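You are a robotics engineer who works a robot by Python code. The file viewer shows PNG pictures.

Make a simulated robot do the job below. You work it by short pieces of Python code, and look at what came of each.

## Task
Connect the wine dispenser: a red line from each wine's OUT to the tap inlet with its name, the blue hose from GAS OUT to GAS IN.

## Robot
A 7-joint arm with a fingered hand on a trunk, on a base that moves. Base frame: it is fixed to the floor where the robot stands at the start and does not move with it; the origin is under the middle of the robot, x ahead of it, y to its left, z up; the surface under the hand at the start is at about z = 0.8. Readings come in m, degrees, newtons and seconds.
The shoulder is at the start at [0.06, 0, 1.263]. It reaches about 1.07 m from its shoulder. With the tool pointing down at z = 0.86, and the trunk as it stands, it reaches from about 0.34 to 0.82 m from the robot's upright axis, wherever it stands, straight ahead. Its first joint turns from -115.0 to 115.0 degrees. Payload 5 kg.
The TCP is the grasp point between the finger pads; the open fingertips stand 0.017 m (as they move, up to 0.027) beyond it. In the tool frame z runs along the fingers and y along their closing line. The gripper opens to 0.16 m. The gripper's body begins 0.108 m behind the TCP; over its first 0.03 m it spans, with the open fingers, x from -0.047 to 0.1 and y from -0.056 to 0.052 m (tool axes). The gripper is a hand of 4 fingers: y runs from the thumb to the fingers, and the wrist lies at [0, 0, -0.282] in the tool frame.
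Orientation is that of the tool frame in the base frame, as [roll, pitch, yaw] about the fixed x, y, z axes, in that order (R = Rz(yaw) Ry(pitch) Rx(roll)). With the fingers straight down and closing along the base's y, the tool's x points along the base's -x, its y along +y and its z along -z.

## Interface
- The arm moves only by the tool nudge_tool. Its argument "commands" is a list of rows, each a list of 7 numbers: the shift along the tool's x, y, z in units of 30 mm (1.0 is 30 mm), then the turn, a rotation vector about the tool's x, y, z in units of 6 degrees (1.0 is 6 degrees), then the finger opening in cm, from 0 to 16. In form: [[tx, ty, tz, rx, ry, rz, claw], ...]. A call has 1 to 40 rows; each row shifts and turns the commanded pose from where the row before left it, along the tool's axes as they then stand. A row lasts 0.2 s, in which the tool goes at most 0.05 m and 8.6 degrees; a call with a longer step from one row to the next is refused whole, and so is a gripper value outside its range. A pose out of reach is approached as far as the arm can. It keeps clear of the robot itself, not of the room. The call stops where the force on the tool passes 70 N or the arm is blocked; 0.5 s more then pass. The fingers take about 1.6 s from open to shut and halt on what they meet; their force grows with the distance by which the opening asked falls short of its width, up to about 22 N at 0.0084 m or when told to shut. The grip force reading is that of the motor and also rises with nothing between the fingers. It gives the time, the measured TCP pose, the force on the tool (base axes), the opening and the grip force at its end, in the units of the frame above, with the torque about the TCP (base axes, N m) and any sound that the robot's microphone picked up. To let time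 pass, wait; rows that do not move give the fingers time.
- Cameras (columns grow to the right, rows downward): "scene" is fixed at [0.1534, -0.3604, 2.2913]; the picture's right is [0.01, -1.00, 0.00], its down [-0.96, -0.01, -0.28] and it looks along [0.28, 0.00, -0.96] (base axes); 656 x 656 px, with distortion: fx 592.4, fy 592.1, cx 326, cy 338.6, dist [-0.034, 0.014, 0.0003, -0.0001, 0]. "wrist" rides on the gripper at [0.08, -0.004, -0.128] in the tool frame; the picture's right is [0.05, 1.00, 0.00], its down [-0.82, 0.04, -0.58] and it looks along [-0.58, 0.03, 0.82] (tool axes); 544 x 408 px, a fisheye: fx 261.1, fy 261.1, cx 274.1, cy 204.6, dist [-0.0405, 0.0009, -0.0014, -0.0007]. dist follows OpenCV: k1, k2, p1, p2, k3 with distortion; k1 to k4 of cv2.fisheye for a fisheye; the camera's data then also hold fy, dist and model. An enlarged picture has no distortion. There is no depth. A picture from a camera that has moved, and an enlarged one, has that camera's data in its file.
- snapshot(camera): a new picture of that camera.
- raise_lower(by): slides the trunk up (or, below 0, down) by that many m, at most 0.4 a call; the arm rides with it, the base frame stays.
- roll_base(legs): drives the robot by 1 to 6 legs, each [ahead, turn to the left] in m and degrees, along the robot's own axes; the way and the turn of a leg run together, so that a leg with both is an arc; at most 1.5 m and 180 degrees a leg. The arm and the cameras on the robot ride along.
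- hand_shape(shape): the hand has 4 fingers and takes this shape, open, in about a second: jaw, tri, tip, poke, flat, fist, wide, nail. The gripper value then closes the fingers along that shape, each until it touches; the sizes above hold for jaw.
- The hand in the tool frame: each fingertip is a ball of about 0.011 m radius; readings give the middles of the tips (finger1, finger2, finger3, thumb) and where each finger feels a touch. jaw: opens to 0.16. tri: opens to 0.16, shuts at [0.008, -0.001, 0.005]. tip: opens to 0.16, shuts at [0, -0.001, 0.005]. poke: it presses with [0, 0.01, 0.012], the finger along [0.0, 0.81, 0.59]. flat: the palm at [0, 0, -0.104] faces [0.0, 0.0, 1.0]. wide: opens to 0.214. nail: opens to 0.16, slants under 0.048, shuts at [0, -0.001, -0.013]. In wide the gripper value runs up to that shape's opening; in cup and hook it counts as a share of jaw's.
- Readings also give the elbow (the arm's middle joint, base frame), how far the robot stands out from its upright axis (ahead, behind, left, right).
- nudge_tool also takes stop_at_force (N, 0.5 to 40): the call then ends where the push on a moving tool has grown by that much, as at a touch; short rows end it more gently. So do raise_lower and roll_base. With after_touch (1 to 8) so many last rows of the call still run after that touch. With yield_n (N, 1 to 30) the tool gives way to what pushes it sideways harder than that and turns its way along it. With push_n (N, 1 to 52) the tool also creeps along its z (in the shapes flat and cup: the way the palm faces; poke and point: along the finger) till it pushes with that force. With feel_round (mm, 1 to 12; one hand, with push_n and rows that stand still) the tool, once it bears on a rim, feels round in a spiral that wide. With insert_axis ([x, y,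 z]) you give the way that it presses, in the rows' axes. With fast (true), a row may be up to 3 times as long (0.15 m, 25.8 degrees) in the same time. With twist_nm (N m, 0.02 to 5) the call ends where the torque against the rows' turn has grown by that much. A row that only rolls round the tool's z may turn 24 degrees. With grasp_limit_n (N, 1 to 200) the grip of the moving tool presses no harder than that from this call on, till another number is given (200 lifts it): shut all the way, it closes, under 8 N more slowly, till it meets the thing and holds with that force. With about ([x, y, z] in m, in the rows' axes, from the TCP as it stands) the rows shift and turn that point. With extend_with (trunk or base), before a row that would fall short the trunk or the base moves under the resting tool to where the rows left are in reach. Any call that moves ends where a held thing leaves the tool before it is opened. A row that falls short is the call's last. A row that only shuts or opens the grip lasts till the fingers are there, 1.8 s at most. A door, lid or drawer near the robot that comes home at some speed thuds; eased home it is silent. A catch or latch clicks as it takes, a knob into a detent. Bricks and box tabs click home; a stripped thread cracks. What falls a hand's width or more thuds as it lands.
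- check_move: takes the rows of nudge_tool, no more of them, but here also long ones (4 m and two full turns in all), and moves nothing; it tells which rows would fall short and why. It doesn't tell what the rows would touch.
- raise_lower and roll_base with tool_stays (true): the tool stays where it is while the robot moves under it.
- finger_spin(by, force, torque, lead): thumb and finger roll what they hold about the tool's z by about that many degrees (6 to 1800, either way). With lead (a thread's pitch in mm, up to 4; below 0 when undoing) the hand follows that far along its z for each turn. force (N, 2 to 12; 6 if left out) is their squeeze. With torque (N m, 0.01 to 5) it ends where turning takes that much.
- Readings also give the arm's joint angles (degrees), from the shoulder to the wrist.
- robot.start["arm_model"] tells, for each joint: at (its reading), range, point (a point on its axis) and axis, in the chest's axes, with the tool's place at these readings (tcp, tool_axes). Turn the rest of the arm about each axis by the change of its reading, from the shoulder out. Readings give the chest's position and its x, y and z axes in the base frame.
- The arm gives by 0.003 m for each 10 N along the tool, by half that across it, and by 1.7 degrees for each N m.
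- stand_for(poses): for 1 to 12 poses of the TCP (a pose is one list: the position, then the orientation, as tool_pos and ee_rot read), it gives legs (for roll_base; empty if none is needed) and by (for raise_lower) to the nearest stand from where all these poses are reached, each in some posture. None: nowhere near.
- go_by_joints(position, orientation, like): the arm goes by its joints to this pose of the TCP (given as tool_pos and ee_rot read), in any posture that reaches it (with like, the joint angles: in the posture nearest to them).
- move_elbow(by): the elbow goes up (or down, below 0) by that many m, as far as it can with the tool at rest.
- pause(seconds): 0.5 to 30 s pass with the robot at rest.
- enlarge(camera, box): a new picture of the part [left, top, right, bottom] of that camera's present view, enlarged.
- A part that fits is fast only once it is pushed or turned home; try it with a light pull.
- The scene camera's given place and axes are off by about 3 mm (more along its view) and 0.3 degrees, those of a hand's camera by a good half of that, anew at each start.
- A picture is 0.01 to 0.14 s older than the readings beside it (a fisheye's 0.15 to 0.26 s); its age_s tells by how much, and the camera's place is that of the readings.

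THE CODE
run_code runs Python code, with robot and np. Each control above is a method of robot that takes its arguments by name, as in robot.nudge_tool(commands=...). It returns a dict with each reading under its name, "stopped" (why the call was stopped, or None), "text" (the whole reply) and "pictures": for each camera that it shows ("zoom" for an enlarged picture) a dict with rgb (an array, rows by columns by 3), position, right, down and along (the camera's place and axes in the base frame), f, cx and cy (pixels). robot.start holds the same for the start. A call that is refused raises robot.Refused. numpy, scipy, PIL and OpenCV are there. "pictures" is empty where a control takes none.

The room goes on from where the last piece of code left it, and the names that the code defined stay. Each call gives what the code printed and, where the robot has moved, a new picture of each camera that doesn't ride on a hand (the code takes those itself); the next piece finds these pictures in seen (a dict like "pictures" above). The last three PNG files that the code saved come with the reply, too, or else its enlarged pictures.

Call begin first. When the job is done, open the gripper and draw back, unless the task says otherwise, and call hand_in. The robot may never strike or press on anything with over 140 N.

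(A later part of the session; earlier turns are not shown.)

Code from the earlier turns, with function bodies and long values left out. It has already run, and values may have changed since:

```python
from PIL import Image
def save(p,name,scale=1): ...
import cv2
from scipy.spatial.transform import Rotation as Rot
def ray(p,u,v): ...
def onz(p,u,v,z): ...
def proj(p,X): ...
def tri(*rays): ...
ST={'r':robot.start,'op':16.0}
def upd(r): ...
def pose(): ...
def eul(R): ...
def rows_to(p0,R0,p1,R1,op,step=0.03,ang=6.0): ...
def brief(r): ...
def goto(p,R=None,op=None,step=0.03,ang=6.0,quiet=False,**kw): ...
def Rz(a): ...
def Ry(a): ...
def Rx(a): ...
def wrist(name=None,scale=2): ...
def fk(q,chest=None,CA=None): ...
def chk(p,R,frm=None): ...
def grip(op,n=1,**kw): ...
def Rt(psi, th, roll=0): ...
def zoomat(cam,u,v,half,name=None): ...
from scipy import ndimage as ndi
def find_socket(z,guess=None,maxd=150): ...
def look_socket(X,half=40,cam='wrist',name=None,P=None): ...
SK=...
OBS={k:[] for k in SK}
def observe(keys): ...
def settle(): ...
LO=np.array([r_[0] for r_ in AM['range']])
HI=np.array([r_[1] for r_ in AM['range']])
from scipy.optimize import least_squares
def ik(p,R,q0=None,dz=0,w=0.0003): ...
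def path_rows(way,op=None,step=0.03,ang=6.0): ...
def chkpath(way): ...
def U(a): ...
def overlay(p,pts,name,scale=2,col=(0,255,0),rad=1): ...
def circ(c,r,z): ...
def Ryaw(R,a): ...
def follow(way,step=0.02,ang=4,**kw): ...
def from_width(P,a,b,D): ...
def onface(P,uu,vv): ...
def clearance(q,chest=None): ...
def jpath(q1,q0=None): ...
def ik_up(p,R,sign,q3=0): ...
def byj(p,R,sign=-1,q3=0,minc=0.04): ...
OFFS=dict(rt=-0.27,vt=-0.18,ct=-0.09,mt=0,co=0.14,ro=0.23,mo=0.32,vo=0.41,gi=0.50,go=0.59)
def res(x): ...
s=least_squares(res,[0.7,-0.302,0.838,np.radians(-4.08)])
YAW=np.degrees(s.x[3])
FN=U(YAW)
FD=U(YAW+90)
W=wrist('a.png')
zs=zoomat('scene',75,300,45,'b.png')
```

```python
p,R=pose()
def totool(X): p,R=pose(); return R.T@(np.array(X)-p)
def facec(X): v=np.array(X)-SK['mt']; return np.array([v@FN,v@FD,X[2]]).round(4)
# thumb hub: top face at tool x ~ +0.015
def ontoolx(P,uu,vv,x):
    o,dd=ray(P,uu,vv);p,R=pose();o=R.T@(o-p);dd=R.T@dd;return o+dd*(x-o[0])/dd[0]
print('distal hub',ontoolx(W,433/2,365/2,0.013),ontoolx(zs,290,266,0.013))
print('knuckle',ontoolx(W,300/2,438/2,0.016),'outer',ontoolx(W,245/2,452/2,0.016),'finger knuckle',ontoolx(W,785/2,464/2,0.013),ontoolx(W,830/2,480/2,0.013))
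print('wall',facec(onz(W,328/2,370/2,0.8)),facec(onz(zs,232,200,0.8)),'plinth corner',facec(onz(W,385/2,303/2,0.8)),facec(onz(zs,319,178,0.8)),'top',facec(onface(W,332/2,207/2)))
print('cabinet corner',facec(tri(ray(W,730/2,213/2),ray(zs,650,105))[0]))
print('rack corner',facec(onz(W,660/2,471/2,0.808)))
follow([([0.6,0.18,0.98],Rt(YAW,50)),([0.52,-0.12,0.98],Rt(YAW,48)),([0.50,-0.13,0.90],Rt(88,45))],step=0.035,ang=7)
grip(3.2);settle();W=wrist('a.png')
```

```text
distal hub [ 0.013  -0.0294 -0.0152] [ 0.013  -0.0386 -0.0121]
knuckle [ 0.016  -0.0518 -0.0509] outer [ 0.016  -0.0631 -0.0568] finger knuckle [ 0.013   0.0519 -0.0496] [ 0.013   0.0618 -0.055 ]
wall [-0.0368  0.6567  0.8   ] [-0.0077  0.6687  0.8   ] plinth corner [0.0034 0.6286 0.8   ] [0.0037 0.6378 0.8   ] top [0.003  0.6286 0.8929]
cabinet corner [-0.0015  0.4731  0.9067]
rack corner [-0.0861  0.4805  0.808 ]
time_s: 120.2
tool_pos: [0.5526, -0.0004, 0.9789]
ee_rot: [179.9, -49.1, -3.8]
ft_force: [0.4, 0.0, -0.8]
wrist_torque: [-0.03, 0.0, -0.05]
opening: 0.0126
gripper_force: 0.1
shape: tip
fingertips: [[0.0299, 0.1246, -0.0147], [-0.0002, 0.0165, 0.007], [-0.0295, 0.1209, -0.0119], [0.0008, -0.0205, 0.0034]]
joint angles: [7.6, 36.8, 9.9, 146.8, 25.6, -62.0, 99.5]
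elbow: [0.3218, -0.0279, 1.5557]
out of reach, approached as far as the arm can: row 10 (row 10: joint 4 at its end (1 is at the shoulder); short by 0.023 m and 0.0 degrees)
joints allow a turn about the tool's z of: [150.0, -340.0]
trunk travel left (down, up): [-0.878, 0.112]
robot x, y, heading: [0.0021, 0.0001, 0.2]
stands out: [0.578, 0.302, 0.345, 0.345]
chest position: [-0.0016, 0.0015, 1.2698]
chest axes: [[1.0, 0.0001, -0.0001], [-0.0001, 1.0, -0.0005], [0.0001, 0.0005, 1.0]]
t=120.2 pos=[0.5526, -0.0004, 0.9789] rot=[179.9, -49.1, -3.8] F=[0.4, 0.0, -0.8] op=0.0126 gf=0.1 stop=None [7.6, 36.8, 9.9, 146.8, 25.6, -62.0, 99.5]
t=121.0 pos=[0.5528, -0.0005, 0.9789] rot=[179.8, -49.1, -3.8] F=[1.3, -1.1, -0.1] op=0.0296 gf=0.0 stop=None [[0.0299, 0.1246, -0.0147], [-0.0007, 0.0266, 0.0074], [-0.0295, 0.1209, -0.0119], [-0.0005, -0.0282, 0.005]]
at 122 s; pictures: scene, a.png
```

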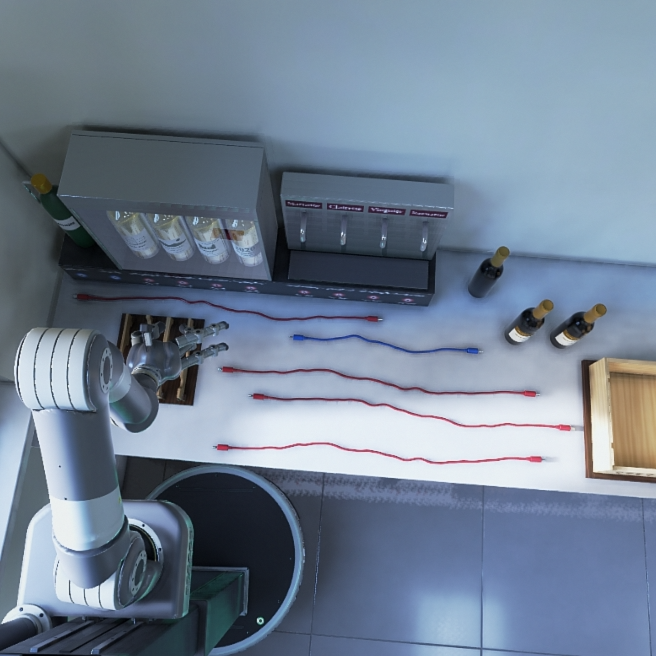

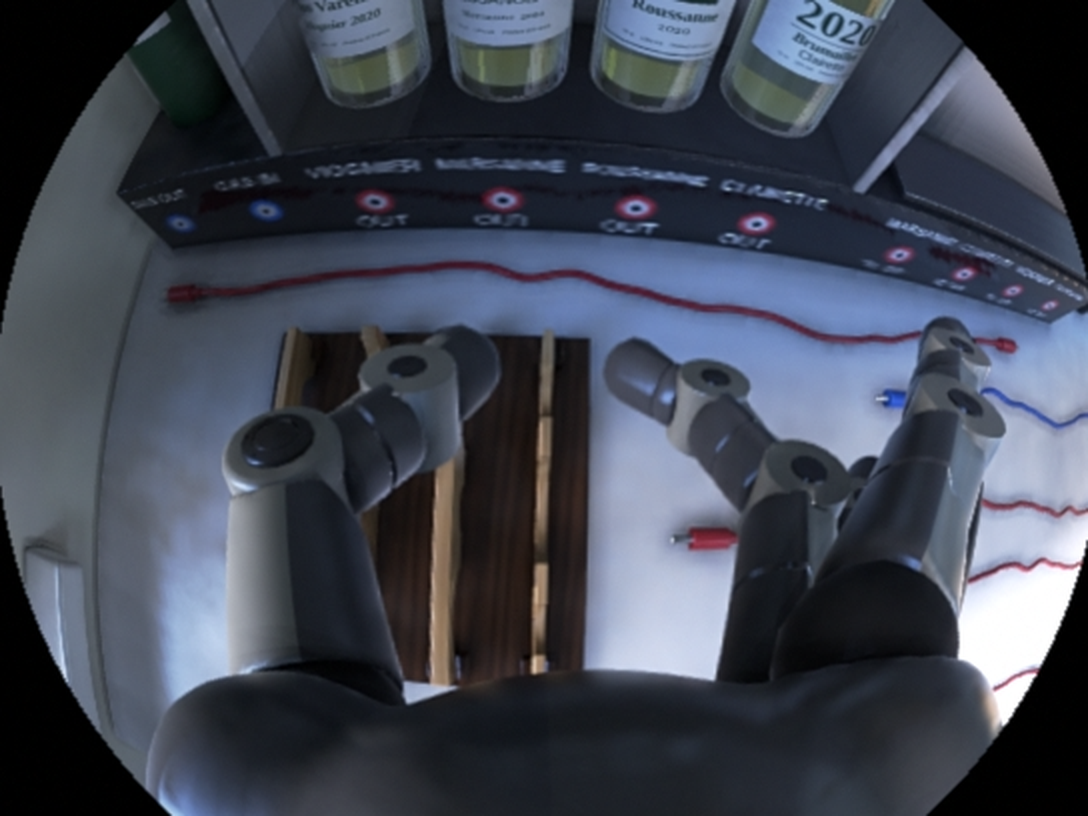

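```python
follow([([0.58,-0.05,0.96],Rt(20,45)),([0.50,-0.135,0.86],Rt(88,45))],step=0.035,ang=7)
settle();W=wrist('a.png')
X=np.array([0.496,-0.103,0.8075])
uu,vv=proj(W,X)[0]
zp=zoomat('wrist',uu,vv,45);save(zp,'b.png',2)
```

```text
t=124.8 pos=[0.4985, -0.1347, 0.8592] rot=[-179.3, -44.8, 87.8] F=[0.1, 0.6, 0.1] op=0.0301 gf=0.0 stop=None [33.5, 63.3, -5.0, 94.7, -113.7, -73.6, 128.8]
at 125 s; pictures: scene, a.png, b.png
```

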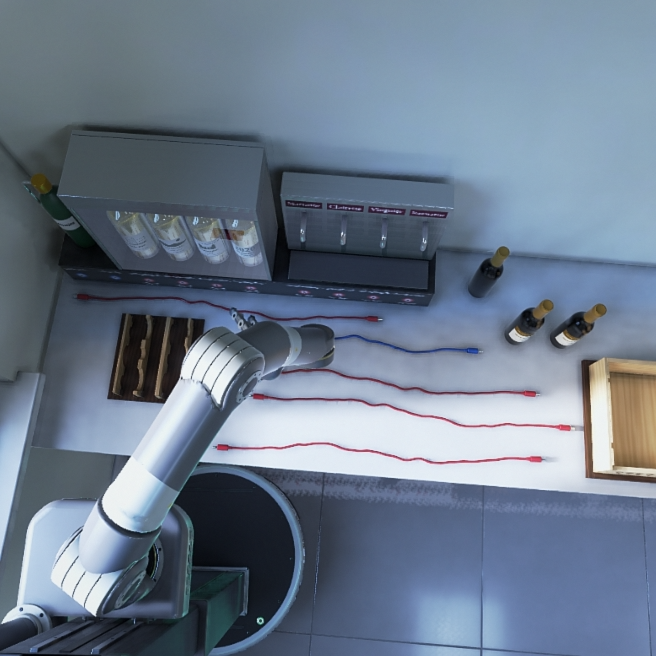

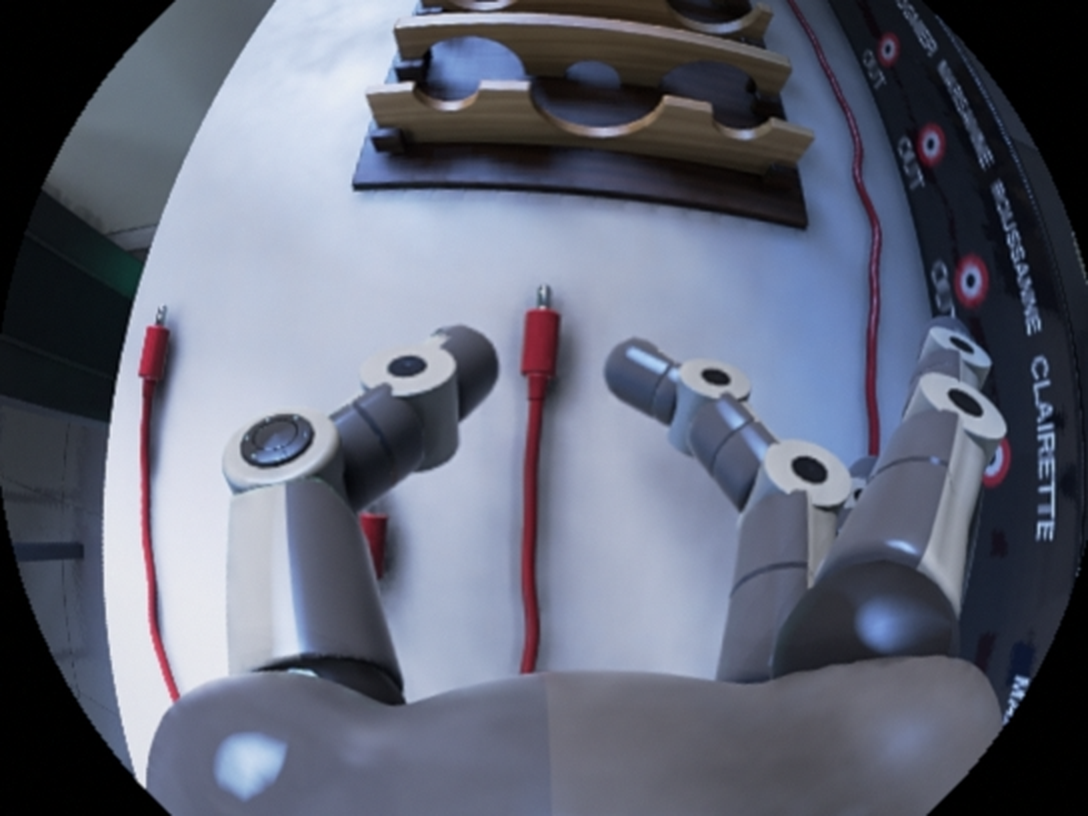

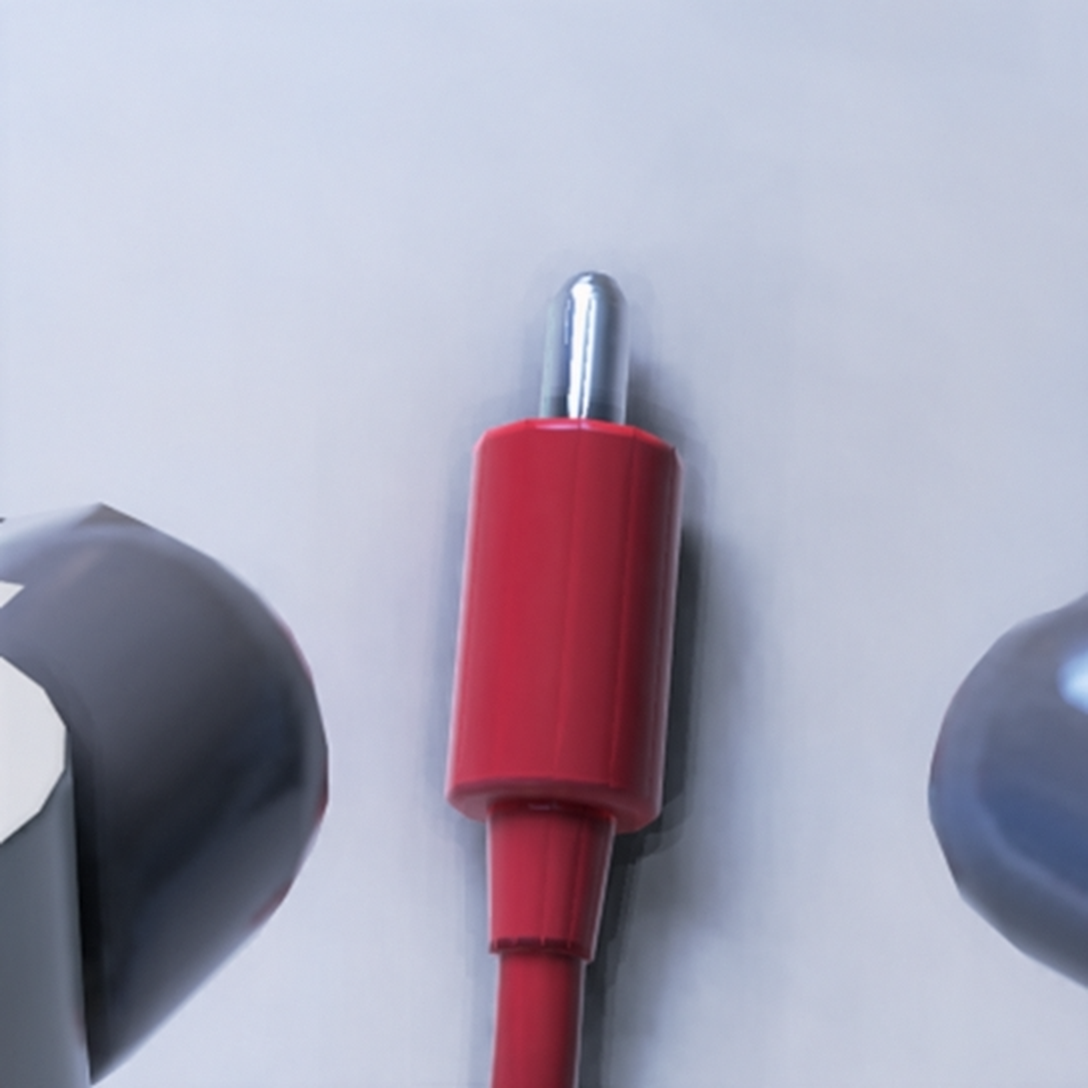

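```python
zc=0.807
f=lambda a,b: onz(zp,a/2-.25,b/2-.25,zc)
L1,R1,L2,R2=f(475,442),f(683,458),f(445,797),f(661,815)
print('dia',np.linalg.norm(L1-R1),np.linalg.norm(L2-R2),'len',np.linalg.norm((L1+R1-L2-R2)/2))
print('stem len',np.linalg.norm(f(593,270)-(L1+R1)/2),'stem dia',np.linalg.norm(f(542,380)-f(628,387)),'boot',np.linalg.norm(f(541,955)-(L2+R2)/2),np.linalg.norm(f(490,950)-f(593,958)),np.linalg.norm(f(486,820)-f(615,831)),'cable',np.linalg.norm(f(495,1020)-f(581,1026)))
print((L1+R1+L2+R2)/4)
```

```text
dia 0.014557677020461715 0.014813819172932662 len 0.025557979755686376
stem len 0.013341165800303686 stem dia 0.006044945808645912 boot 0.010392930192889277 0.007000793113578095 0.008838471461731981 cable 0.0058190099492662515
[ 0.4971 -0.1073  0.807 ]
at 125 s; pictures: none, as the robot has not moved
```

```python
BL,BR,SL=0.0258,0.0074,0.0133
def cmask(P,col):
    im=cv2.GaussianBlur(P['rgb'],(0,0),0.8).astype(float)
    if col=='red': s=(im[...,0]-im[...,1])/(im[...,0]+im[...,1]+20); return s>0.17
    s=(im[...,2]-im[...,0])/(im[...,2]+im[...,0]+20); return s>0.40
def pproj(P,X):
    X=np.atleast_2d(X)-P['position'];zz=X@P['along']
    return np.stack([P['cx']+P['f']*(X@P['right'])/zz,P['cy']+P['f']*(X@P['down'])/zz],1)
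AN=np.linspace(0,2*np.pi,40,endpoint=False)
def ring(c,a,r):
    e1=np.cross(a,[0.13,0.07,1.]);e1/=np.linalg.norm(e1);e2=np.cross(a,e1)
    return c+r*(np.outer(np.cos(AN),e1)+np.outer(np.sin(AN),e2))
def hulls(P,c,a):
    H=lambda X: cv2.convexHull(pproj(P,X).astype(np.float32))
    body=H(np.r_[ring(c+a*BL/2,a,BR-0.0005),ring(c+a*(BL/2-0.0006),a,BR),ring(c-a*(BL/2-0.0006),a,BR),ring(c-a*BL/2,a,BR-0.0005)])
    boot=H(np.r_[ring(c-a*BL/2,a,0.0045),ring(c-a*(BL/2+0.0102),a,0.0035)])
    stem=H(np.r_[ring(c+a*BL/2,a,0.003),ring(c+a*(BL/2+SL-0.003),a,0.003),ring(c+a*(BL/2+SL-0.001),a,0.0022),ring(c+a*(BL/2+SL),a,0.0005)])
    return body,boot,stem
def sdist(P,c,a,pts):
    b,t,_=hulls(P,c,a)
    return np.array([max(cv2.pointPolygonTest(b,(float(x),float(y)),True),cv2.pointPolygonTest(t,(float(x),float(y)),True)) for x,y in pts])
def dirv(yaw,pit): return np.array([np.cos(yaw)*np.cos(pit),np.sin(yaw)*np.cos(pit),np.sin(pit)])
def drawfit(P,c,a,name,pts=None,scale=2,extra=None):
    im=cv2.resize(P['rgb'],None,fx=scale,fy=scale,interpolation=cv2.INTER_CUBIC)
    for h in hulls(P,c,a): cv2.polylines(im,[np.round((h+.5)*scale-.5).astype(np.int32)],True,(0,255,0),1)
    if pts is not None:
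        for x,y in pts: cv2.circle(im,(int((x+.5)*scale),int((y+.5)*scale)),1,(255,255,0),-1)
    if extra is not None:
        for x,y in pproj(P,extra): cv2.drawMarker(im,(int((x+.5)*scale),int((y+.5)*scale)),(0,255,255),cv2.MARKER_CROSS,14,1)
    Image.fromarray(im).save(name)
def edgepts(P,m,c,a,band):
    cs,_=cv2.findContours(m.astype(np.uint8),cv2.RETR_LIST,cv2.CHAIN_APPROX_NONE)
    pts=np.concatenate([k[:,0] for k in cs if len(k)>40]).astype(float)[::3]
    e=pproj(P,np.array([c,c-a*(BL/2+0.009)]));ax=e[1]-e[0];t=(pts-e[0])@ax/(ax@ax)
    pts=pts[t<1]
    return pts[np.abs(sdist(P,c,a,pts))<band]
def fit_table(P,guess,col='red',z=0.8074,name=None):
    m=cmask(P,col);g=pproj(P,guess)[0]
    s=P['f']/((np.array(guess)-P['position'])@P['along'])
    k=int(0.0105*s)|1
    mo=cv2.morphologyEx(m.astype(np.uint8),cv2.MORPH_OPEN,cv2.getStructuringElement(cv2.MORPH_ELLIPSE,(k,k)))
    lab,n=ndi.label(mo);cm=ndi.center_of_mass(mo,lab,range(1,n+1))
    i=int(np.argmin([np.hypot(x-g[0],y-g[1]) for y,x in cm]))
    ys,xs=np.nonzero(lab==i+1);sel=slice(None,None,max(1,len(xs)//400))
    Q=np.array([onz(P,x,y,z) for x,y in zip(xs[sel],ys[sel])]);c=Q.mean(0)
    a=np.linalg.eigh(np.cov((Q-c)[:,:2].T))[1][:,1];a=np.array([a[0],a[1],0])
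    def hit(a):
        q=np.round(pproj(P,np.array([c-a*t for t in np.linspace(0.017,0.024,6)]))).astype(int);q=np.clip(q,0,m.shape[0]-1);return m[q[:,1],q[:,0]].sum()
    if hit(-a)>hit(a): a=-a
    x=np.array([c[0]*1000,c[1]*1000,np.degrees(np.arctan2(a[1],a[0]))])
    un=lambda x:(np.array([x[0]/1000,x[1]/1000,z]),U(x[2]))
    for band in (0.003*s,0.0012*s):
        pts=edgepts(P,m,*un(x),band)
        x0=x.copy()
        x=x0+least_squares(lambda e:sdist(P,*un(x0+e-1),pts)-0.3,np.ones(3),loss='soft_l1',f_scale=1.0,diff_step=0.03).x-1
    c,a=un(x)
    if name: drawfit(P,c,a,name,pts)
    return c,float(x[2]),float(np.median(np.abs(sdist(P,c,a,pts))))
def see_plug(guess,col='red',name='a.png',half=50,z=0.8074):
    guess=np.array([guess[0],guess[1],z]);W=wrist();uu,vv=proj(W,guess)[0]
    P=zoomat('wrist',uu,vv,half);o=fit_table(P,guess,col,z,name);print('plug',o);return o
c,yaw,e=see_plug([0.497,-0.107])
```

```text
plug (array([ 0.4971, -0.1077,  0.8074]), 86.09837340222478, 2.690041316416666)
at 125 s; pictures: a.png
```

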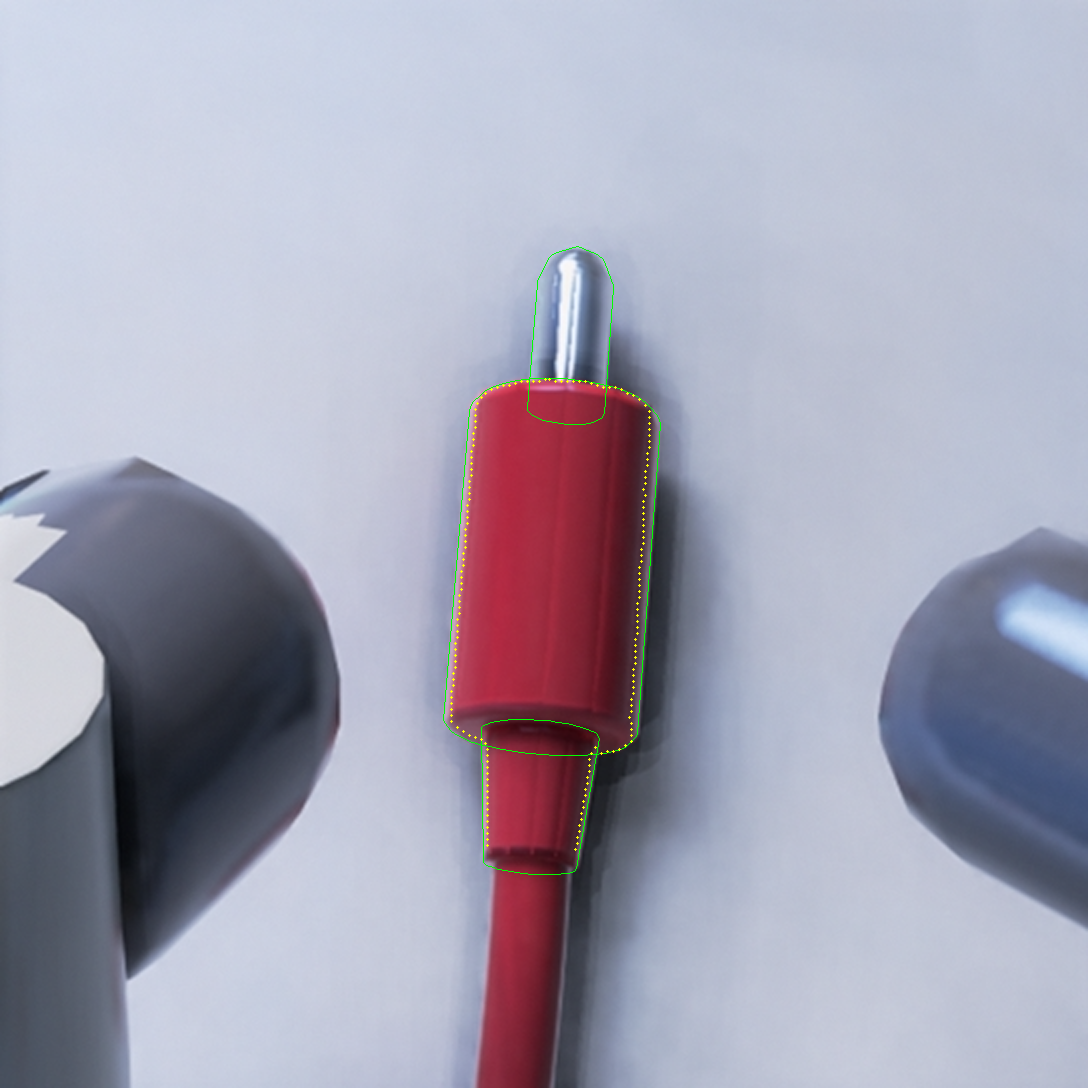

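```python
def cmask(P,col):
    im=cv2.GaussianBlur(P['rgb'],(0,0),0.8).astype(float)
    if col=='red': s=(im[...,0]-im[...,1])/(im[...,0]+im[...,1]+20); return s>0.09
    s=(im[...,2]-im[...,0])/(im[...,2]+im[...,0]+20); return s>0.36
PIN=np.array([0,-0.002,0.005])
def tips_world():
    p,R=pose();return np.array([p+R@np.array(t) for t in ST['r']['fingertips']])
def place(X,R,tol=0.0007,**kw):
    # bring the pinch point to X
    for i in range(3):
        r=goto(X-R@PIN,R,quiet=True,**kw)
        if r['stopped']: break
        p,Rm=pose()
        if np.linalg.norm(p+Rm@PIN-X)<tol: break
    p,Rm=pose();print('pinch',p+Rm@PIN,'err',((p+Rm@PIN-X)*1000).round(1),brief(r));return r
TH=50;BACK=0.004
Rp=Rt(yaw,TH,5);X=c-U(yaw)*BACK
place(np.array([X[0],X[1],0.83]),Rp,step=0.015);settle()
c,yaw,e=see_plug(c,half=55)
Rp=Rt(yaw,TH,5);X=c-U(yaw)*BACK
place(np.array([X[0],X[1],0.818]),Rp,step=0.006)
p,R=pose()
r=goto(p-[0,0,0.012],R,step=0.001,stop_at_force=2);print(r['text']);print(tips_world())
wrist('b.png');
```

```text
pinch [ 0.4959 -0.1108  0.8309] err [-0.8  0.9  0.9] t=127.7 pos=[0.4974, -0.1147, 0.8343] rot=[172.5, -49.8, 91.8] F=[-0.2, -0.4, 1.0] op=0.0301 gf=0.0 stop=None
plug (array([ 0.4977, -0.1066,  0.8074]), 86.28882739669905, 1.1598316941313476)
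pinch [ 0.4971 -0.1107  0.8176] err [-0.4 -0.1 -0.4] t=129.1 pos=[0.4985, -0.1146, 0.821] rot=[172.4, -49.8, 91.8] F=[0.1, 0.5, 1.4] op=0.0301 gf=0.1 stop=None
t=130.1 pos=[0.4985, -0.1147, 0.8209] rot=[172.6, -49.8, 91.8] F=[0.5, -0.1, 0.7] op=0.0307 gf=0.1 stop=stopped in row 3: the force on the tool changed by as much as was asked; the commanded pose now lies on the row's line, as far along as the tool got
time_s: 130.1
tool_pos: [0.4985, -0.1147, 0.8209]
ee_rot: [172.6, -49.8, 91.8]
ft_force: [0.5, -0.1, 0.7]
wrist_torque: [0.01, 0.07, 0.0]
opening: 0.0307
gripper_force: 0.1
shape: tip
fingertips: [[0.0299, 0.1246, -0.0147], [-0.0007, 0.0266, 0.0074], [-0.0295, 0.1209, -0.0119], [0.0008, -0.0283, 0.0046]]
touch: [-, -, -, [-0.0075, -0.0324, 0.0184]]
joint angles: [37.4, 69.6, -1.8, 94.1, -108.6, -71.5, 118.7]
elbow: [0.3595, -0.2307, 1.3682]
joints allow a turn about the tool's z of: [50.0, -320.0]
trunk travel left (down, up): [-0.879, 0.111]
robot x, y, heading: [0.0021, 0.0001, 0.2]
stands out: [0.635, 0.302, 0.345, 0.395]
chest position: [0.0005, 0.0011, 1.2695]
chest axes: [[1.0, 0.0, 0.0], [0.0, 1.0, 0.0001], [0.0, -0.0001, 1.0]]
stopped in row 3: the force on the tool changed by as much as was asked; the commanded pose now lies on the row's line, as far along as the tool got
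[[ 0.6202 -0.115   0.8635]
 [ 0.5257 -0.1113  0.8178]
 [ 0.6181 -0.1509  0.816 ]
 [ 0.4708 -0.1088  0.8162]]
at 130 s; pictures: scene, a.png, b.png
```

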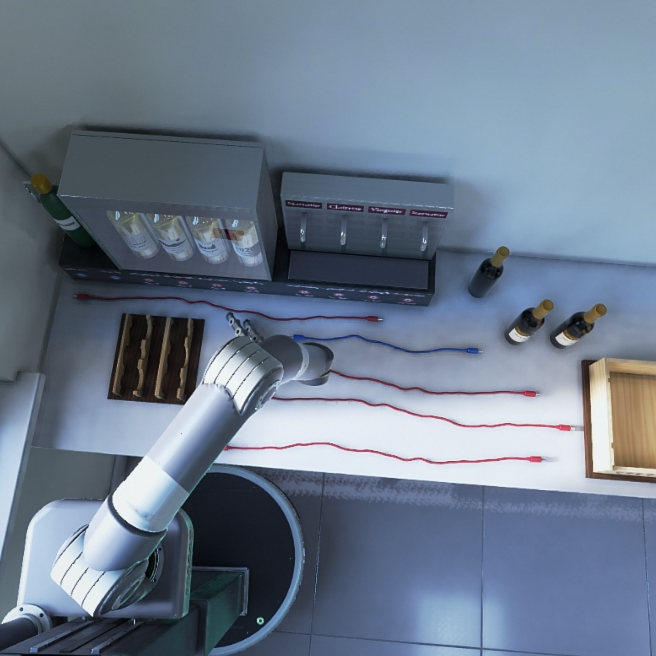

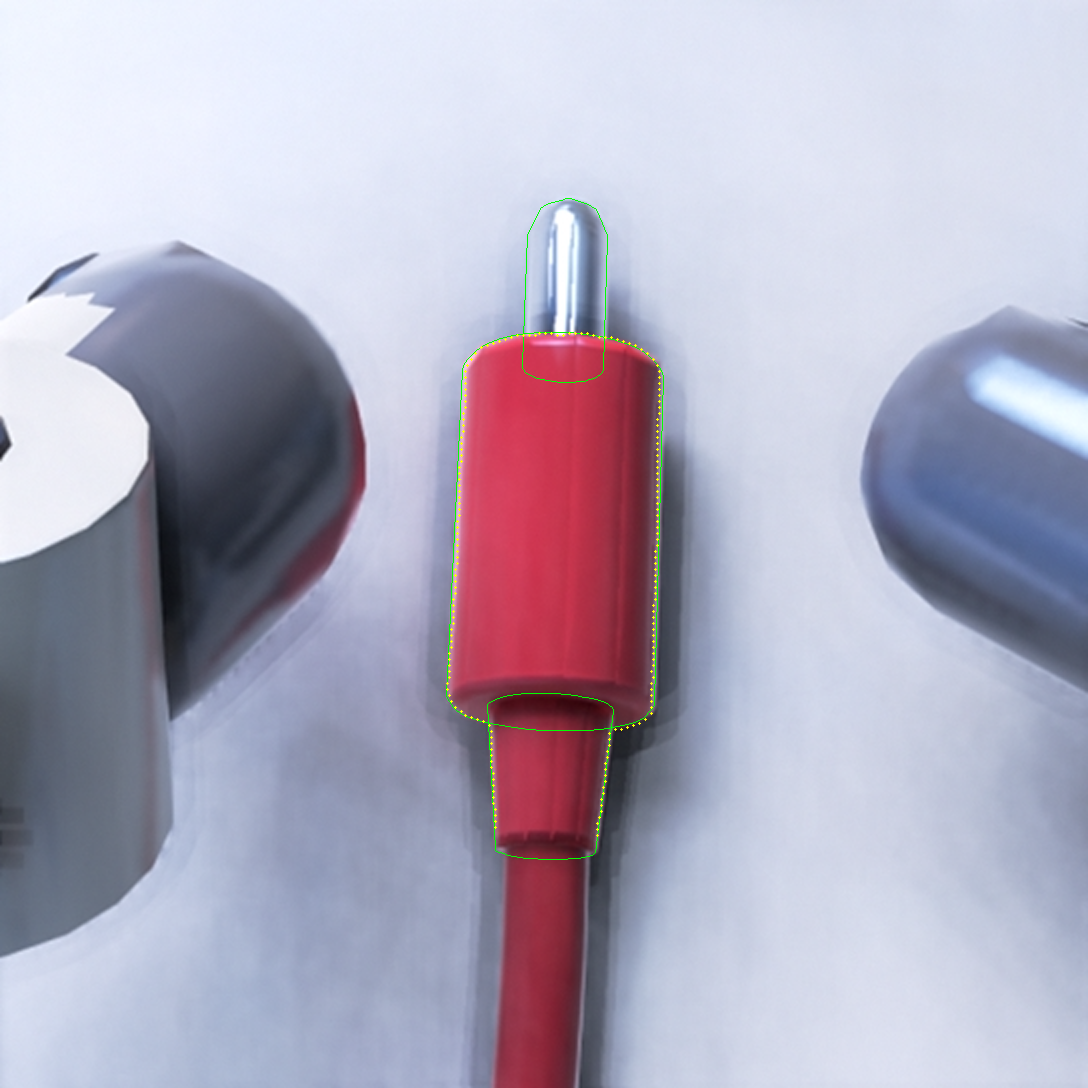

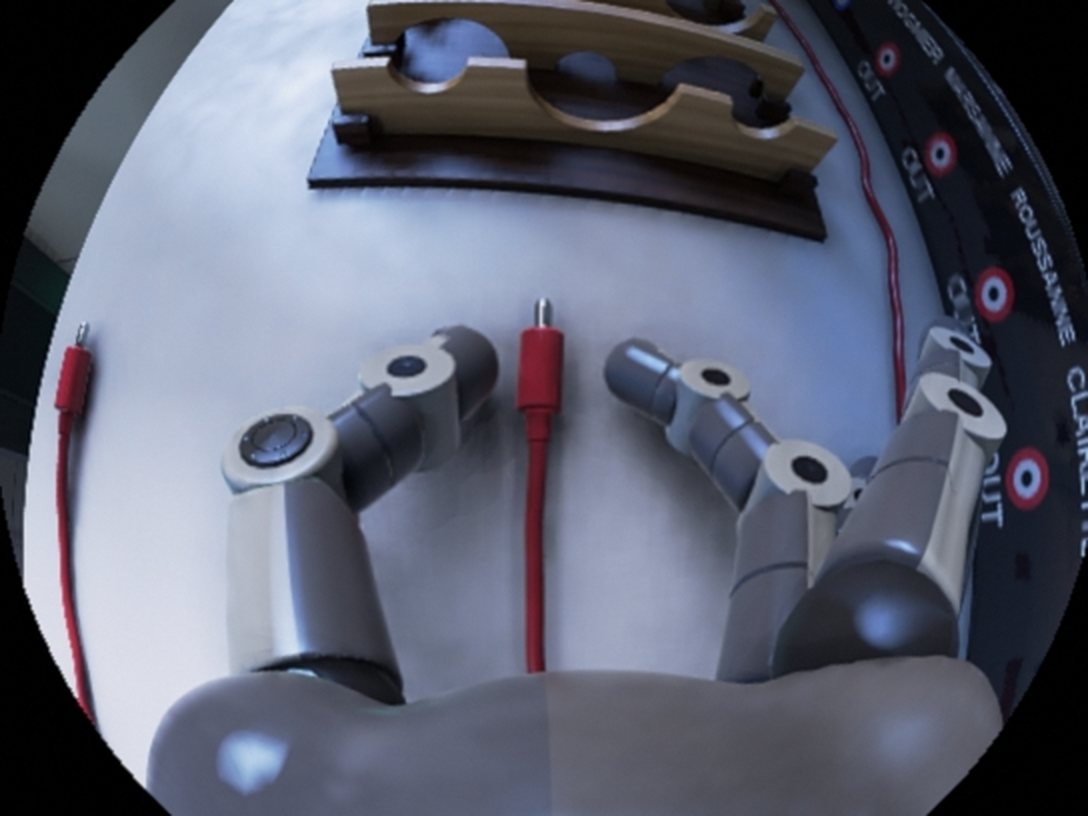

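```python
p,R=pose()
goto(p+[-0.001,0,0.0],R,op=2.2)
p,R=pose();print(ST['r'].get('touch'))
r=goto(p-[0,0,0.004],R,step=0.001,stop_at_force=2.5);print(r.get('touch'));print(tips_world())
r=grip(0,2,grasp_limit_n=8);print(r['text']);print(tips_world())
W=wrist();z=zoomat('wrist',272,185,50);save(z,'a.png',2)
```

```text
t=130.7 pos=[0.4964, -0.1149, 0.8196] rot=[172.4, -49.9, 91.9] F=[-0.2, 1.3, 2.0] op=0.0205 gf=0.1 stop=None
[None, [-0.0067, 0.0028, 0.0105], None, [-0.0059, -0.0091, 0.0065]]
t=131.6 pos=[0.4967, -0.1153, 0.8193] rot=[172.5, -49.9, 91.9] F=[-0.3, 0.0, 0.3] op=0.0223 gf=0.1 stop=stopped in row 2: the force on the tool changed by as much as was asked; the commanded pose now lies on the row's line, as far along as the tool got
None
[[ 0.6182 -0.1161  0.8615]
 [ 0.5187 -0.1126  0.8167]
 [ 0.6196 -0.1548  0.816 ]
 [ 0.4734 -0.1111  0.8146]]
t=133.3 pos=[0.4987, -0.1157, 0.8216] rot=[172.2, -49.7, 92.1] F=[-0.5, 0.9, 2.1] op=0.0016 gf=8.0 stop=None [[0.0297, 0.1082, -0.0021], [0.0005, 0.0083, 0.0051], [-0.03, 0.1092, -0.0033], [-0.0003, -0.0112, 0.0036]]
time_s: 133.3
tool_pos: [0.4987, -0.1157, 0.8216]
ee_rot: [172.2, -49.7, 92.1]
ft_force: [-0.5, 0.9, 2.1]
mean force: [0.2, 0.28, 0.85]
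wrist_torque: [-0.08, -0.18, -0.01]
opening: 0.0016
gripper_force: 8.0
shape: tip
fingertips: [[0.0297, 0.1082, -0.0021], [0.0005, 0.0083, 0.0051], [-0.03, 0.1092, -0.0033], [-0.0003, -0.0112, 0.0036]]
touch: [-, [-0.0036, 0.004, 0.0125], [-0.0371, 0.1073, 0.0031], [-0.0037, -0.0063, 0.0064]]
joint angles: [37.4, 69.6, -1.8, 94.2, -108.6, -71.4, 118.3]
elbow: [0.3584, -0.2303, 1.366]
joints allow a turn about the tool's z of: [50.0, -320.0]
trunk travel left (down, up): [-0.879, 0.111]
robot x, y, heading: [0.0021, 0.0001, 0.2]
stands out: [0.622, 0.302, 0.345, 0.396]
chest position: [0.0004, 0.0011, 1.2695]
chest axes: [[1.0, 0.0, 0.0], [0.0, 1.0, 0.0], [0.0, 0.0, 1.0]]
[[ 0.6053 -0.1054  0.8551]
 [ 0.5075 -0.1121  0.8194]
 [ 0.6076 -0.1449  0.8104]
 [ 0.488  -0.1124  0.8181]]
at 133 s; pictures: scene, a.png
```

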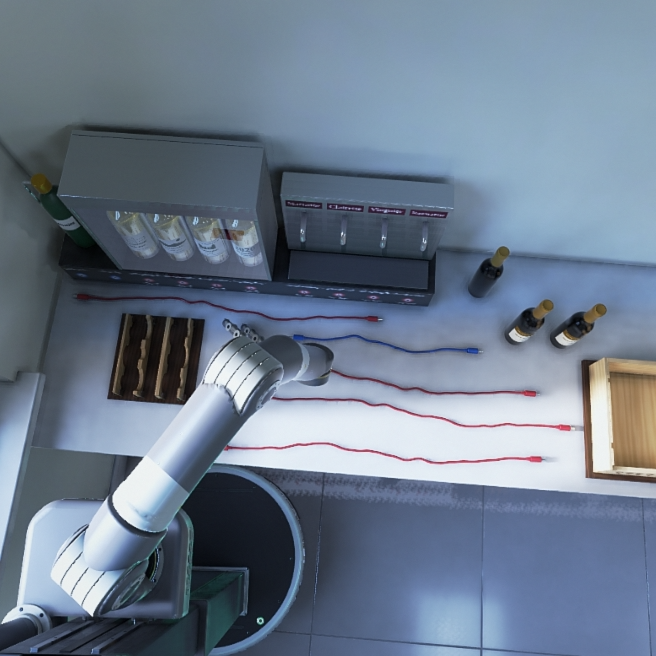

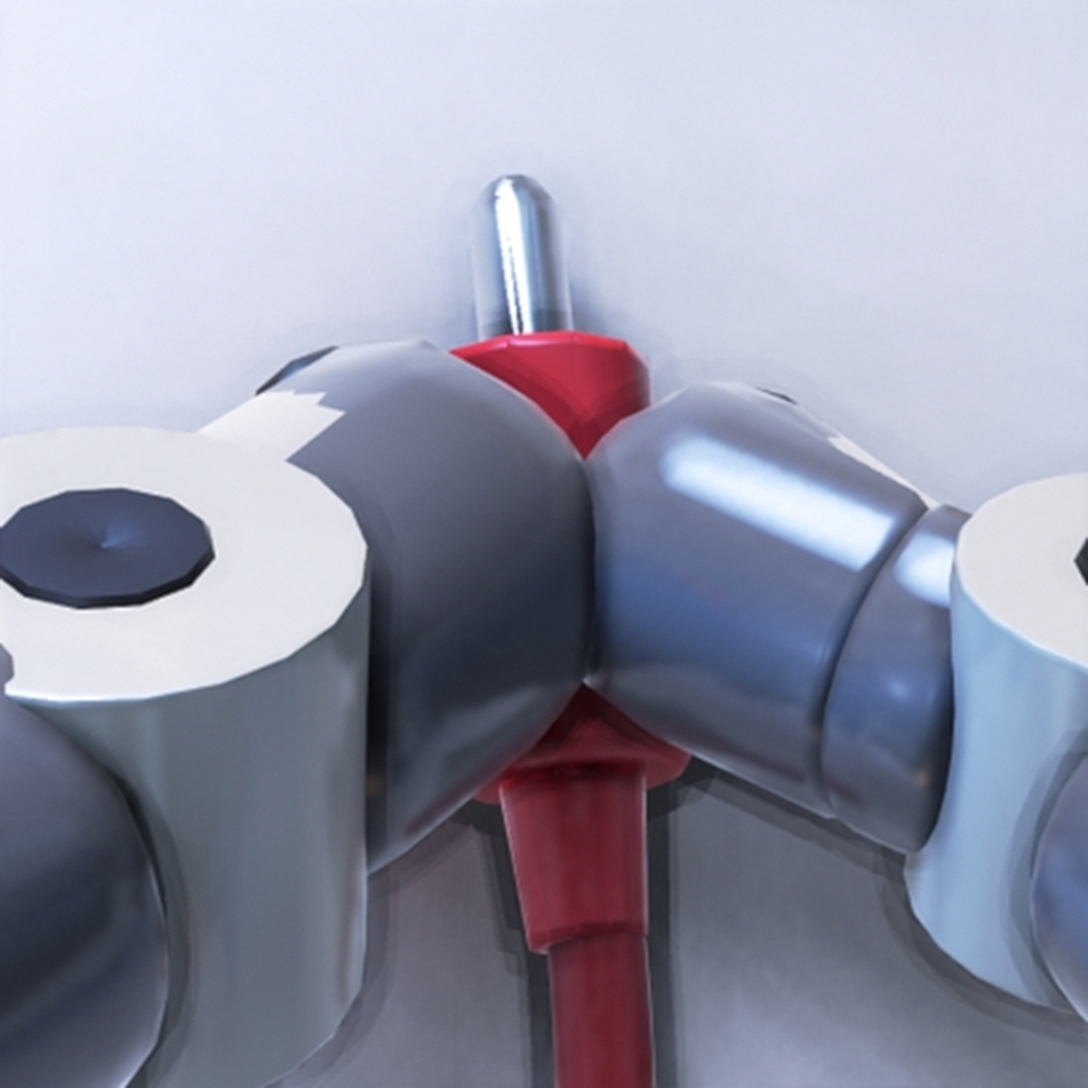

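```python
grip(3.0)
p,R=pose();goto(p+[0,0,0.04],R,step=0.01)
r=upd(robot.hand_shape(shape='nail'));ST['op']=16
grip(2.6);settle()
c,yaw,e=see_plug(c,half=55)
PINN=np.array([0,-0.002,-0.013])
print(chk([c[0],c[1],0.83],Rt(yaw,0)))
print(chk([c[0],c[1],0.83],Rt(yaw,25)))
```

```text
t=134.8 pos=[0.4974, -0.1157, 0.8214] rot=[172.7, -49.8, 92.2] F=[0.5, 0.4, 2.2] op=0.0289 gf=0.1 stop=None [[0.0301, 0.1234, -0.0137], [-0.0006, 0.0246, 0.0057], [-0.0294, 0.1241, -0.0152], [0.0005, -0.0272, 0.0038]]
t=136.1 pos=[0.4979, -0.1162, 0.8598] rot=[172.6, -49.7, 92.2] F=[-0.9, -0.2, -0.3] op=0.03 gf=0.1 stop=None
t=139.9 pos=[0.498, -0.116, 0.8597] rot=[172.6, -49.7, 92.2] F=[0.1, 0.2, 0.2] op=0.0272 gf=0.0 stop=None [[0.0298, 0.1236, -0.0149], [-0.0002, 0.0227, -0.0116], [-0.0297, 0.1251, -0.0147], [-0.0004, -0.0258, -0.0149]]
plug (array([ 0.4964, -0.1103,  0.8074]), 91.91431333851246, 1.663649634908841)
every row is in reach
fingertips at the last pose, as now bent (base frame): [[0.62, -0.075, 0.845], [0.52, -0.109, 0.842], [0.62, -0.135, 0.843], [0.47, -0.11, 0.844]]
every row is in reach
fingertips at the last pose, as now bent (base frame): [[0.62, -0.085, 0.857], [0.52, -0.114, 0.841], [0.62, -0.138, 0.83], [0.47, -0.116, 0.843]]
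at 140 s; pictures: scene, a.png
```

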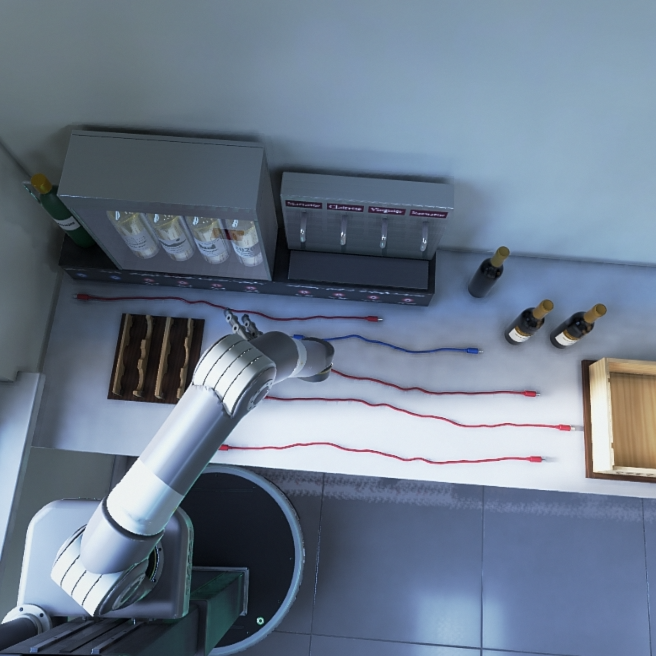

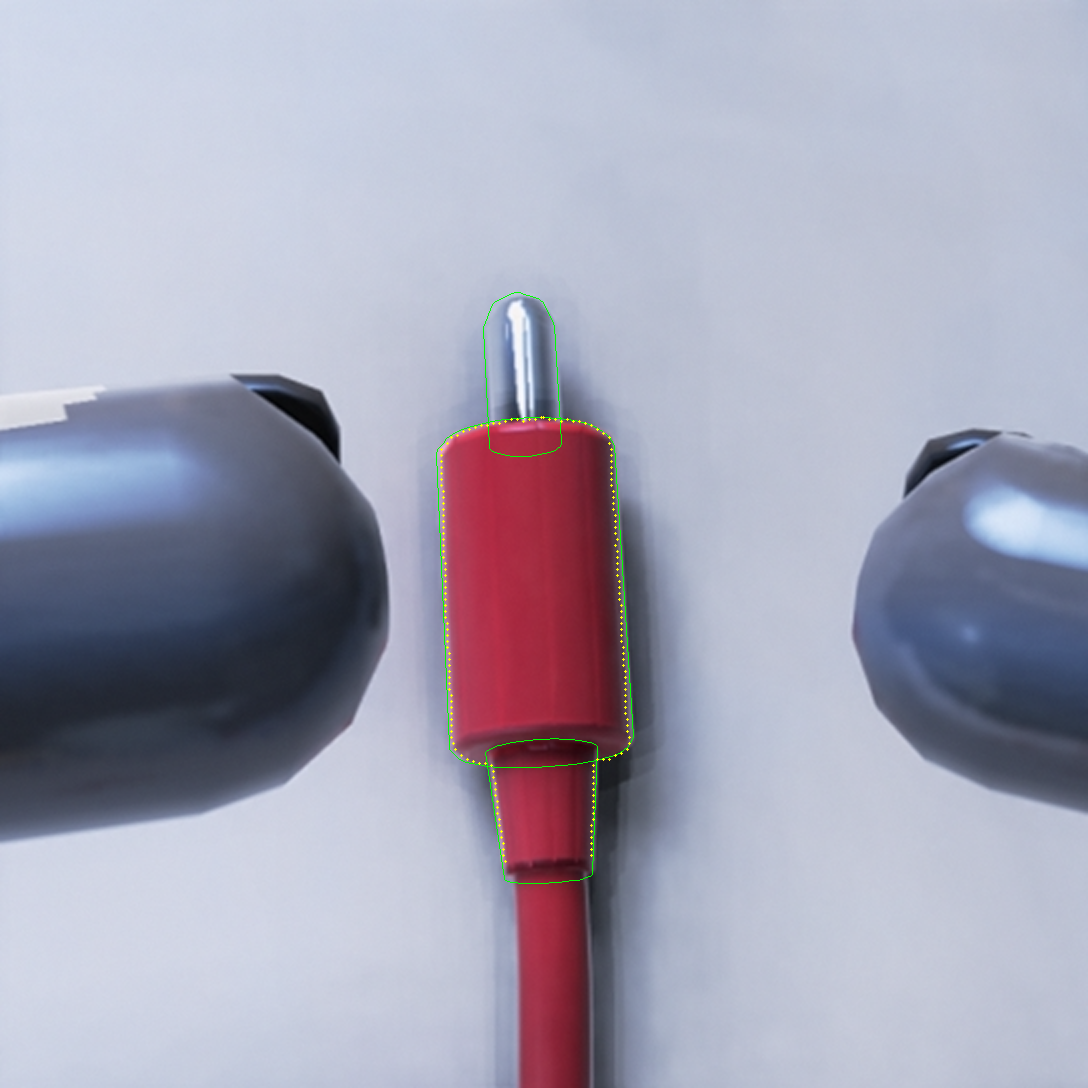

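```python
PIN=PINN.copy()
Rp=Rt(yaw,0,0);X=c-U(yaw)*0.002
place(np.array([X[0],X[1],0.835]),Rp,step=0.01);settle();print(ST['r']['joint angles'])
c,yaw,e=see_plug(c,half=55,name=None)
Rp=Rt(yaw,0,0);X=c-U(yaw)*0.002
place(np.array([X[0],X[1],0.819]),Rp,step=0.006)
r=upd(robot.nudge_tool(commands=[[0,0,0,0,0,0,2.6]]*4,push_n=3));print(r['text']);print(tips_world())
r=grip(0,3,grasp_limit_n=5,push_n=3);print(r['text']);print(tips_world())
z=zoomat('wrist',272,200,50);save(z,'a.png',2)
```

```text
pinch [ 0.4958 -0.1109  0.8355] err [-0.7  1.4  0.5] t=143.7 pos=[0.4978, -0.1108, 0.8225] rot=[179.8, 0.1, 92.1] F=[-0.6, -0.1, -0.1] op=0.027 gf=0.1 stop=None
[-3.7, 54.1, -20.0, 116.0, -118.8, -22.6, 121.5]
plug (array([ 0.497 , -0.1085,  0.8074]), 91.55429085578619, 1.840700275687802)
pinch [ 0.4953 -0.1107  0.8191] err [-1.7 -0.2  0.1] t=146.4 pos=[0.4973, -0.1107, 0.8061] rot=[-179.8, 0.2, 91.6] F=[0.2, -0.5, -0.1] op=0.027 gf=0.1 stop=None
time_s: 147.5
tool_pos: [0.4985, -0.1095, 0.8027]
ee_rot: [-179.8, 0.2, 91.6]
ft_force: [-0.4, 0.2, -0.5]
mean force: [0.32, 0.01, -0.07]
wrist_torque: [0.0, -0.01, 0.01]
opening: 0.027
gripper_force: 0.1
shape: nail
fingertips: [[0.0301, 0.1243, -0.0152], [-0.0001, 0.0243, -0.0123], [-0.0296, 0.123, -0.013], [-0.0004, -0.0258, -0.0149]]
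joint angles: [-3.3, 56.8, -19.0, 114.4, -117.4, -21.6, 120.6]
elbow: [0.4015, 0.0056, 1.4509]
joints allow a turn about the tool's z of: [60.0, -320.0]
trunk travel left (down, up): [-0.879, 0.111]
robot x, y, heading: [0.0021, 0.0001, 0.2]
stands out: [0.638, 0.302, 0.345, 0.345]
chest position: [0.0005, 0.0013, 1.2695]
chest axes: [[1.0, 0.0, -0.0001], [0.0, 1.0, 0.0], [0.0001, 0.0, 1.0]]
[[ 0.622  -0.0759  0.8174]
 [ 0.5228 -0.1089  0.8149]
 [ 0.6223 -0.1356  0.8154]
 [ 0.4728 -0.1106  0.8177]]
t=149.9 pos=[0.5017, -0.1099, 0.8046] rot=[178.9, 0.4, 91.8] F=[3.4, 0.3, 5.7] op=0.0063 gf=5.1 stop=None [[0.0301, 0.1095, -0.0033], [0.0007, 0.0119, -0.0124], [-0.0304, 0.1103, -0.0022], [-0.0003, -0.018, -0.0141]]
time_s: 149.9
tool_pos: [0.5017, -0.1099, 0.8046]
ee_rot: [178.9, 0.4, 91.8]
ft_force: [3.4, 0.3, 5.7]
mean force: [3.34, 0.21, 4.76]
wrist_torque: [0.03, -0.64, 0.01]
opening: 0.0063
gripper_force: 5.1
shape: nail
fingertips: [[0.0301, 0.1095, -0.0033], [0.0007, 0.0119, -0.0124], [-0.0304, 0.1103, -0.0022], [-0.0003, -0.018, -0.0141]]
touch: [[0.0303, 0.1087, 0.0059], [0.0004, 0.0038, -0.0068], [-0.0303, 0.1099, 0.0061], [0.0005, -0.0077, -0.0087]]
joint angles: [-2.0, 56.2, -17.6, 115.0, -116.6, -19.6, 118.2]
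elbow: [0.4043, -0.0016, 1.4547]
joints allow a turn about the tool's z of: [60.0, -320.0]
trunk travel left (down, up): [-0.879, 0.111]
robot x, y, heading: [0.0021, 0.0001, 0.2]
stands out: [0.627, 0.302, 0.345, 0.345]
chest position: [0.0004, 0.0013, 1.2695]
chest axes: [[1.0, 0.0001, 0.0], [-0.0001, 1.0, -0.0001], [0.0, 0.0001, 1.0]]
[[ 0.6101 -0.0763  0.8098]
 [ 0.5133 -0.1087  0.8172]
 [ 0.6128 -0.1368  0.8091]
 [ 0.4834 -0.1107  0.8184]]
at 150 s; pictures: scene, a.png
```

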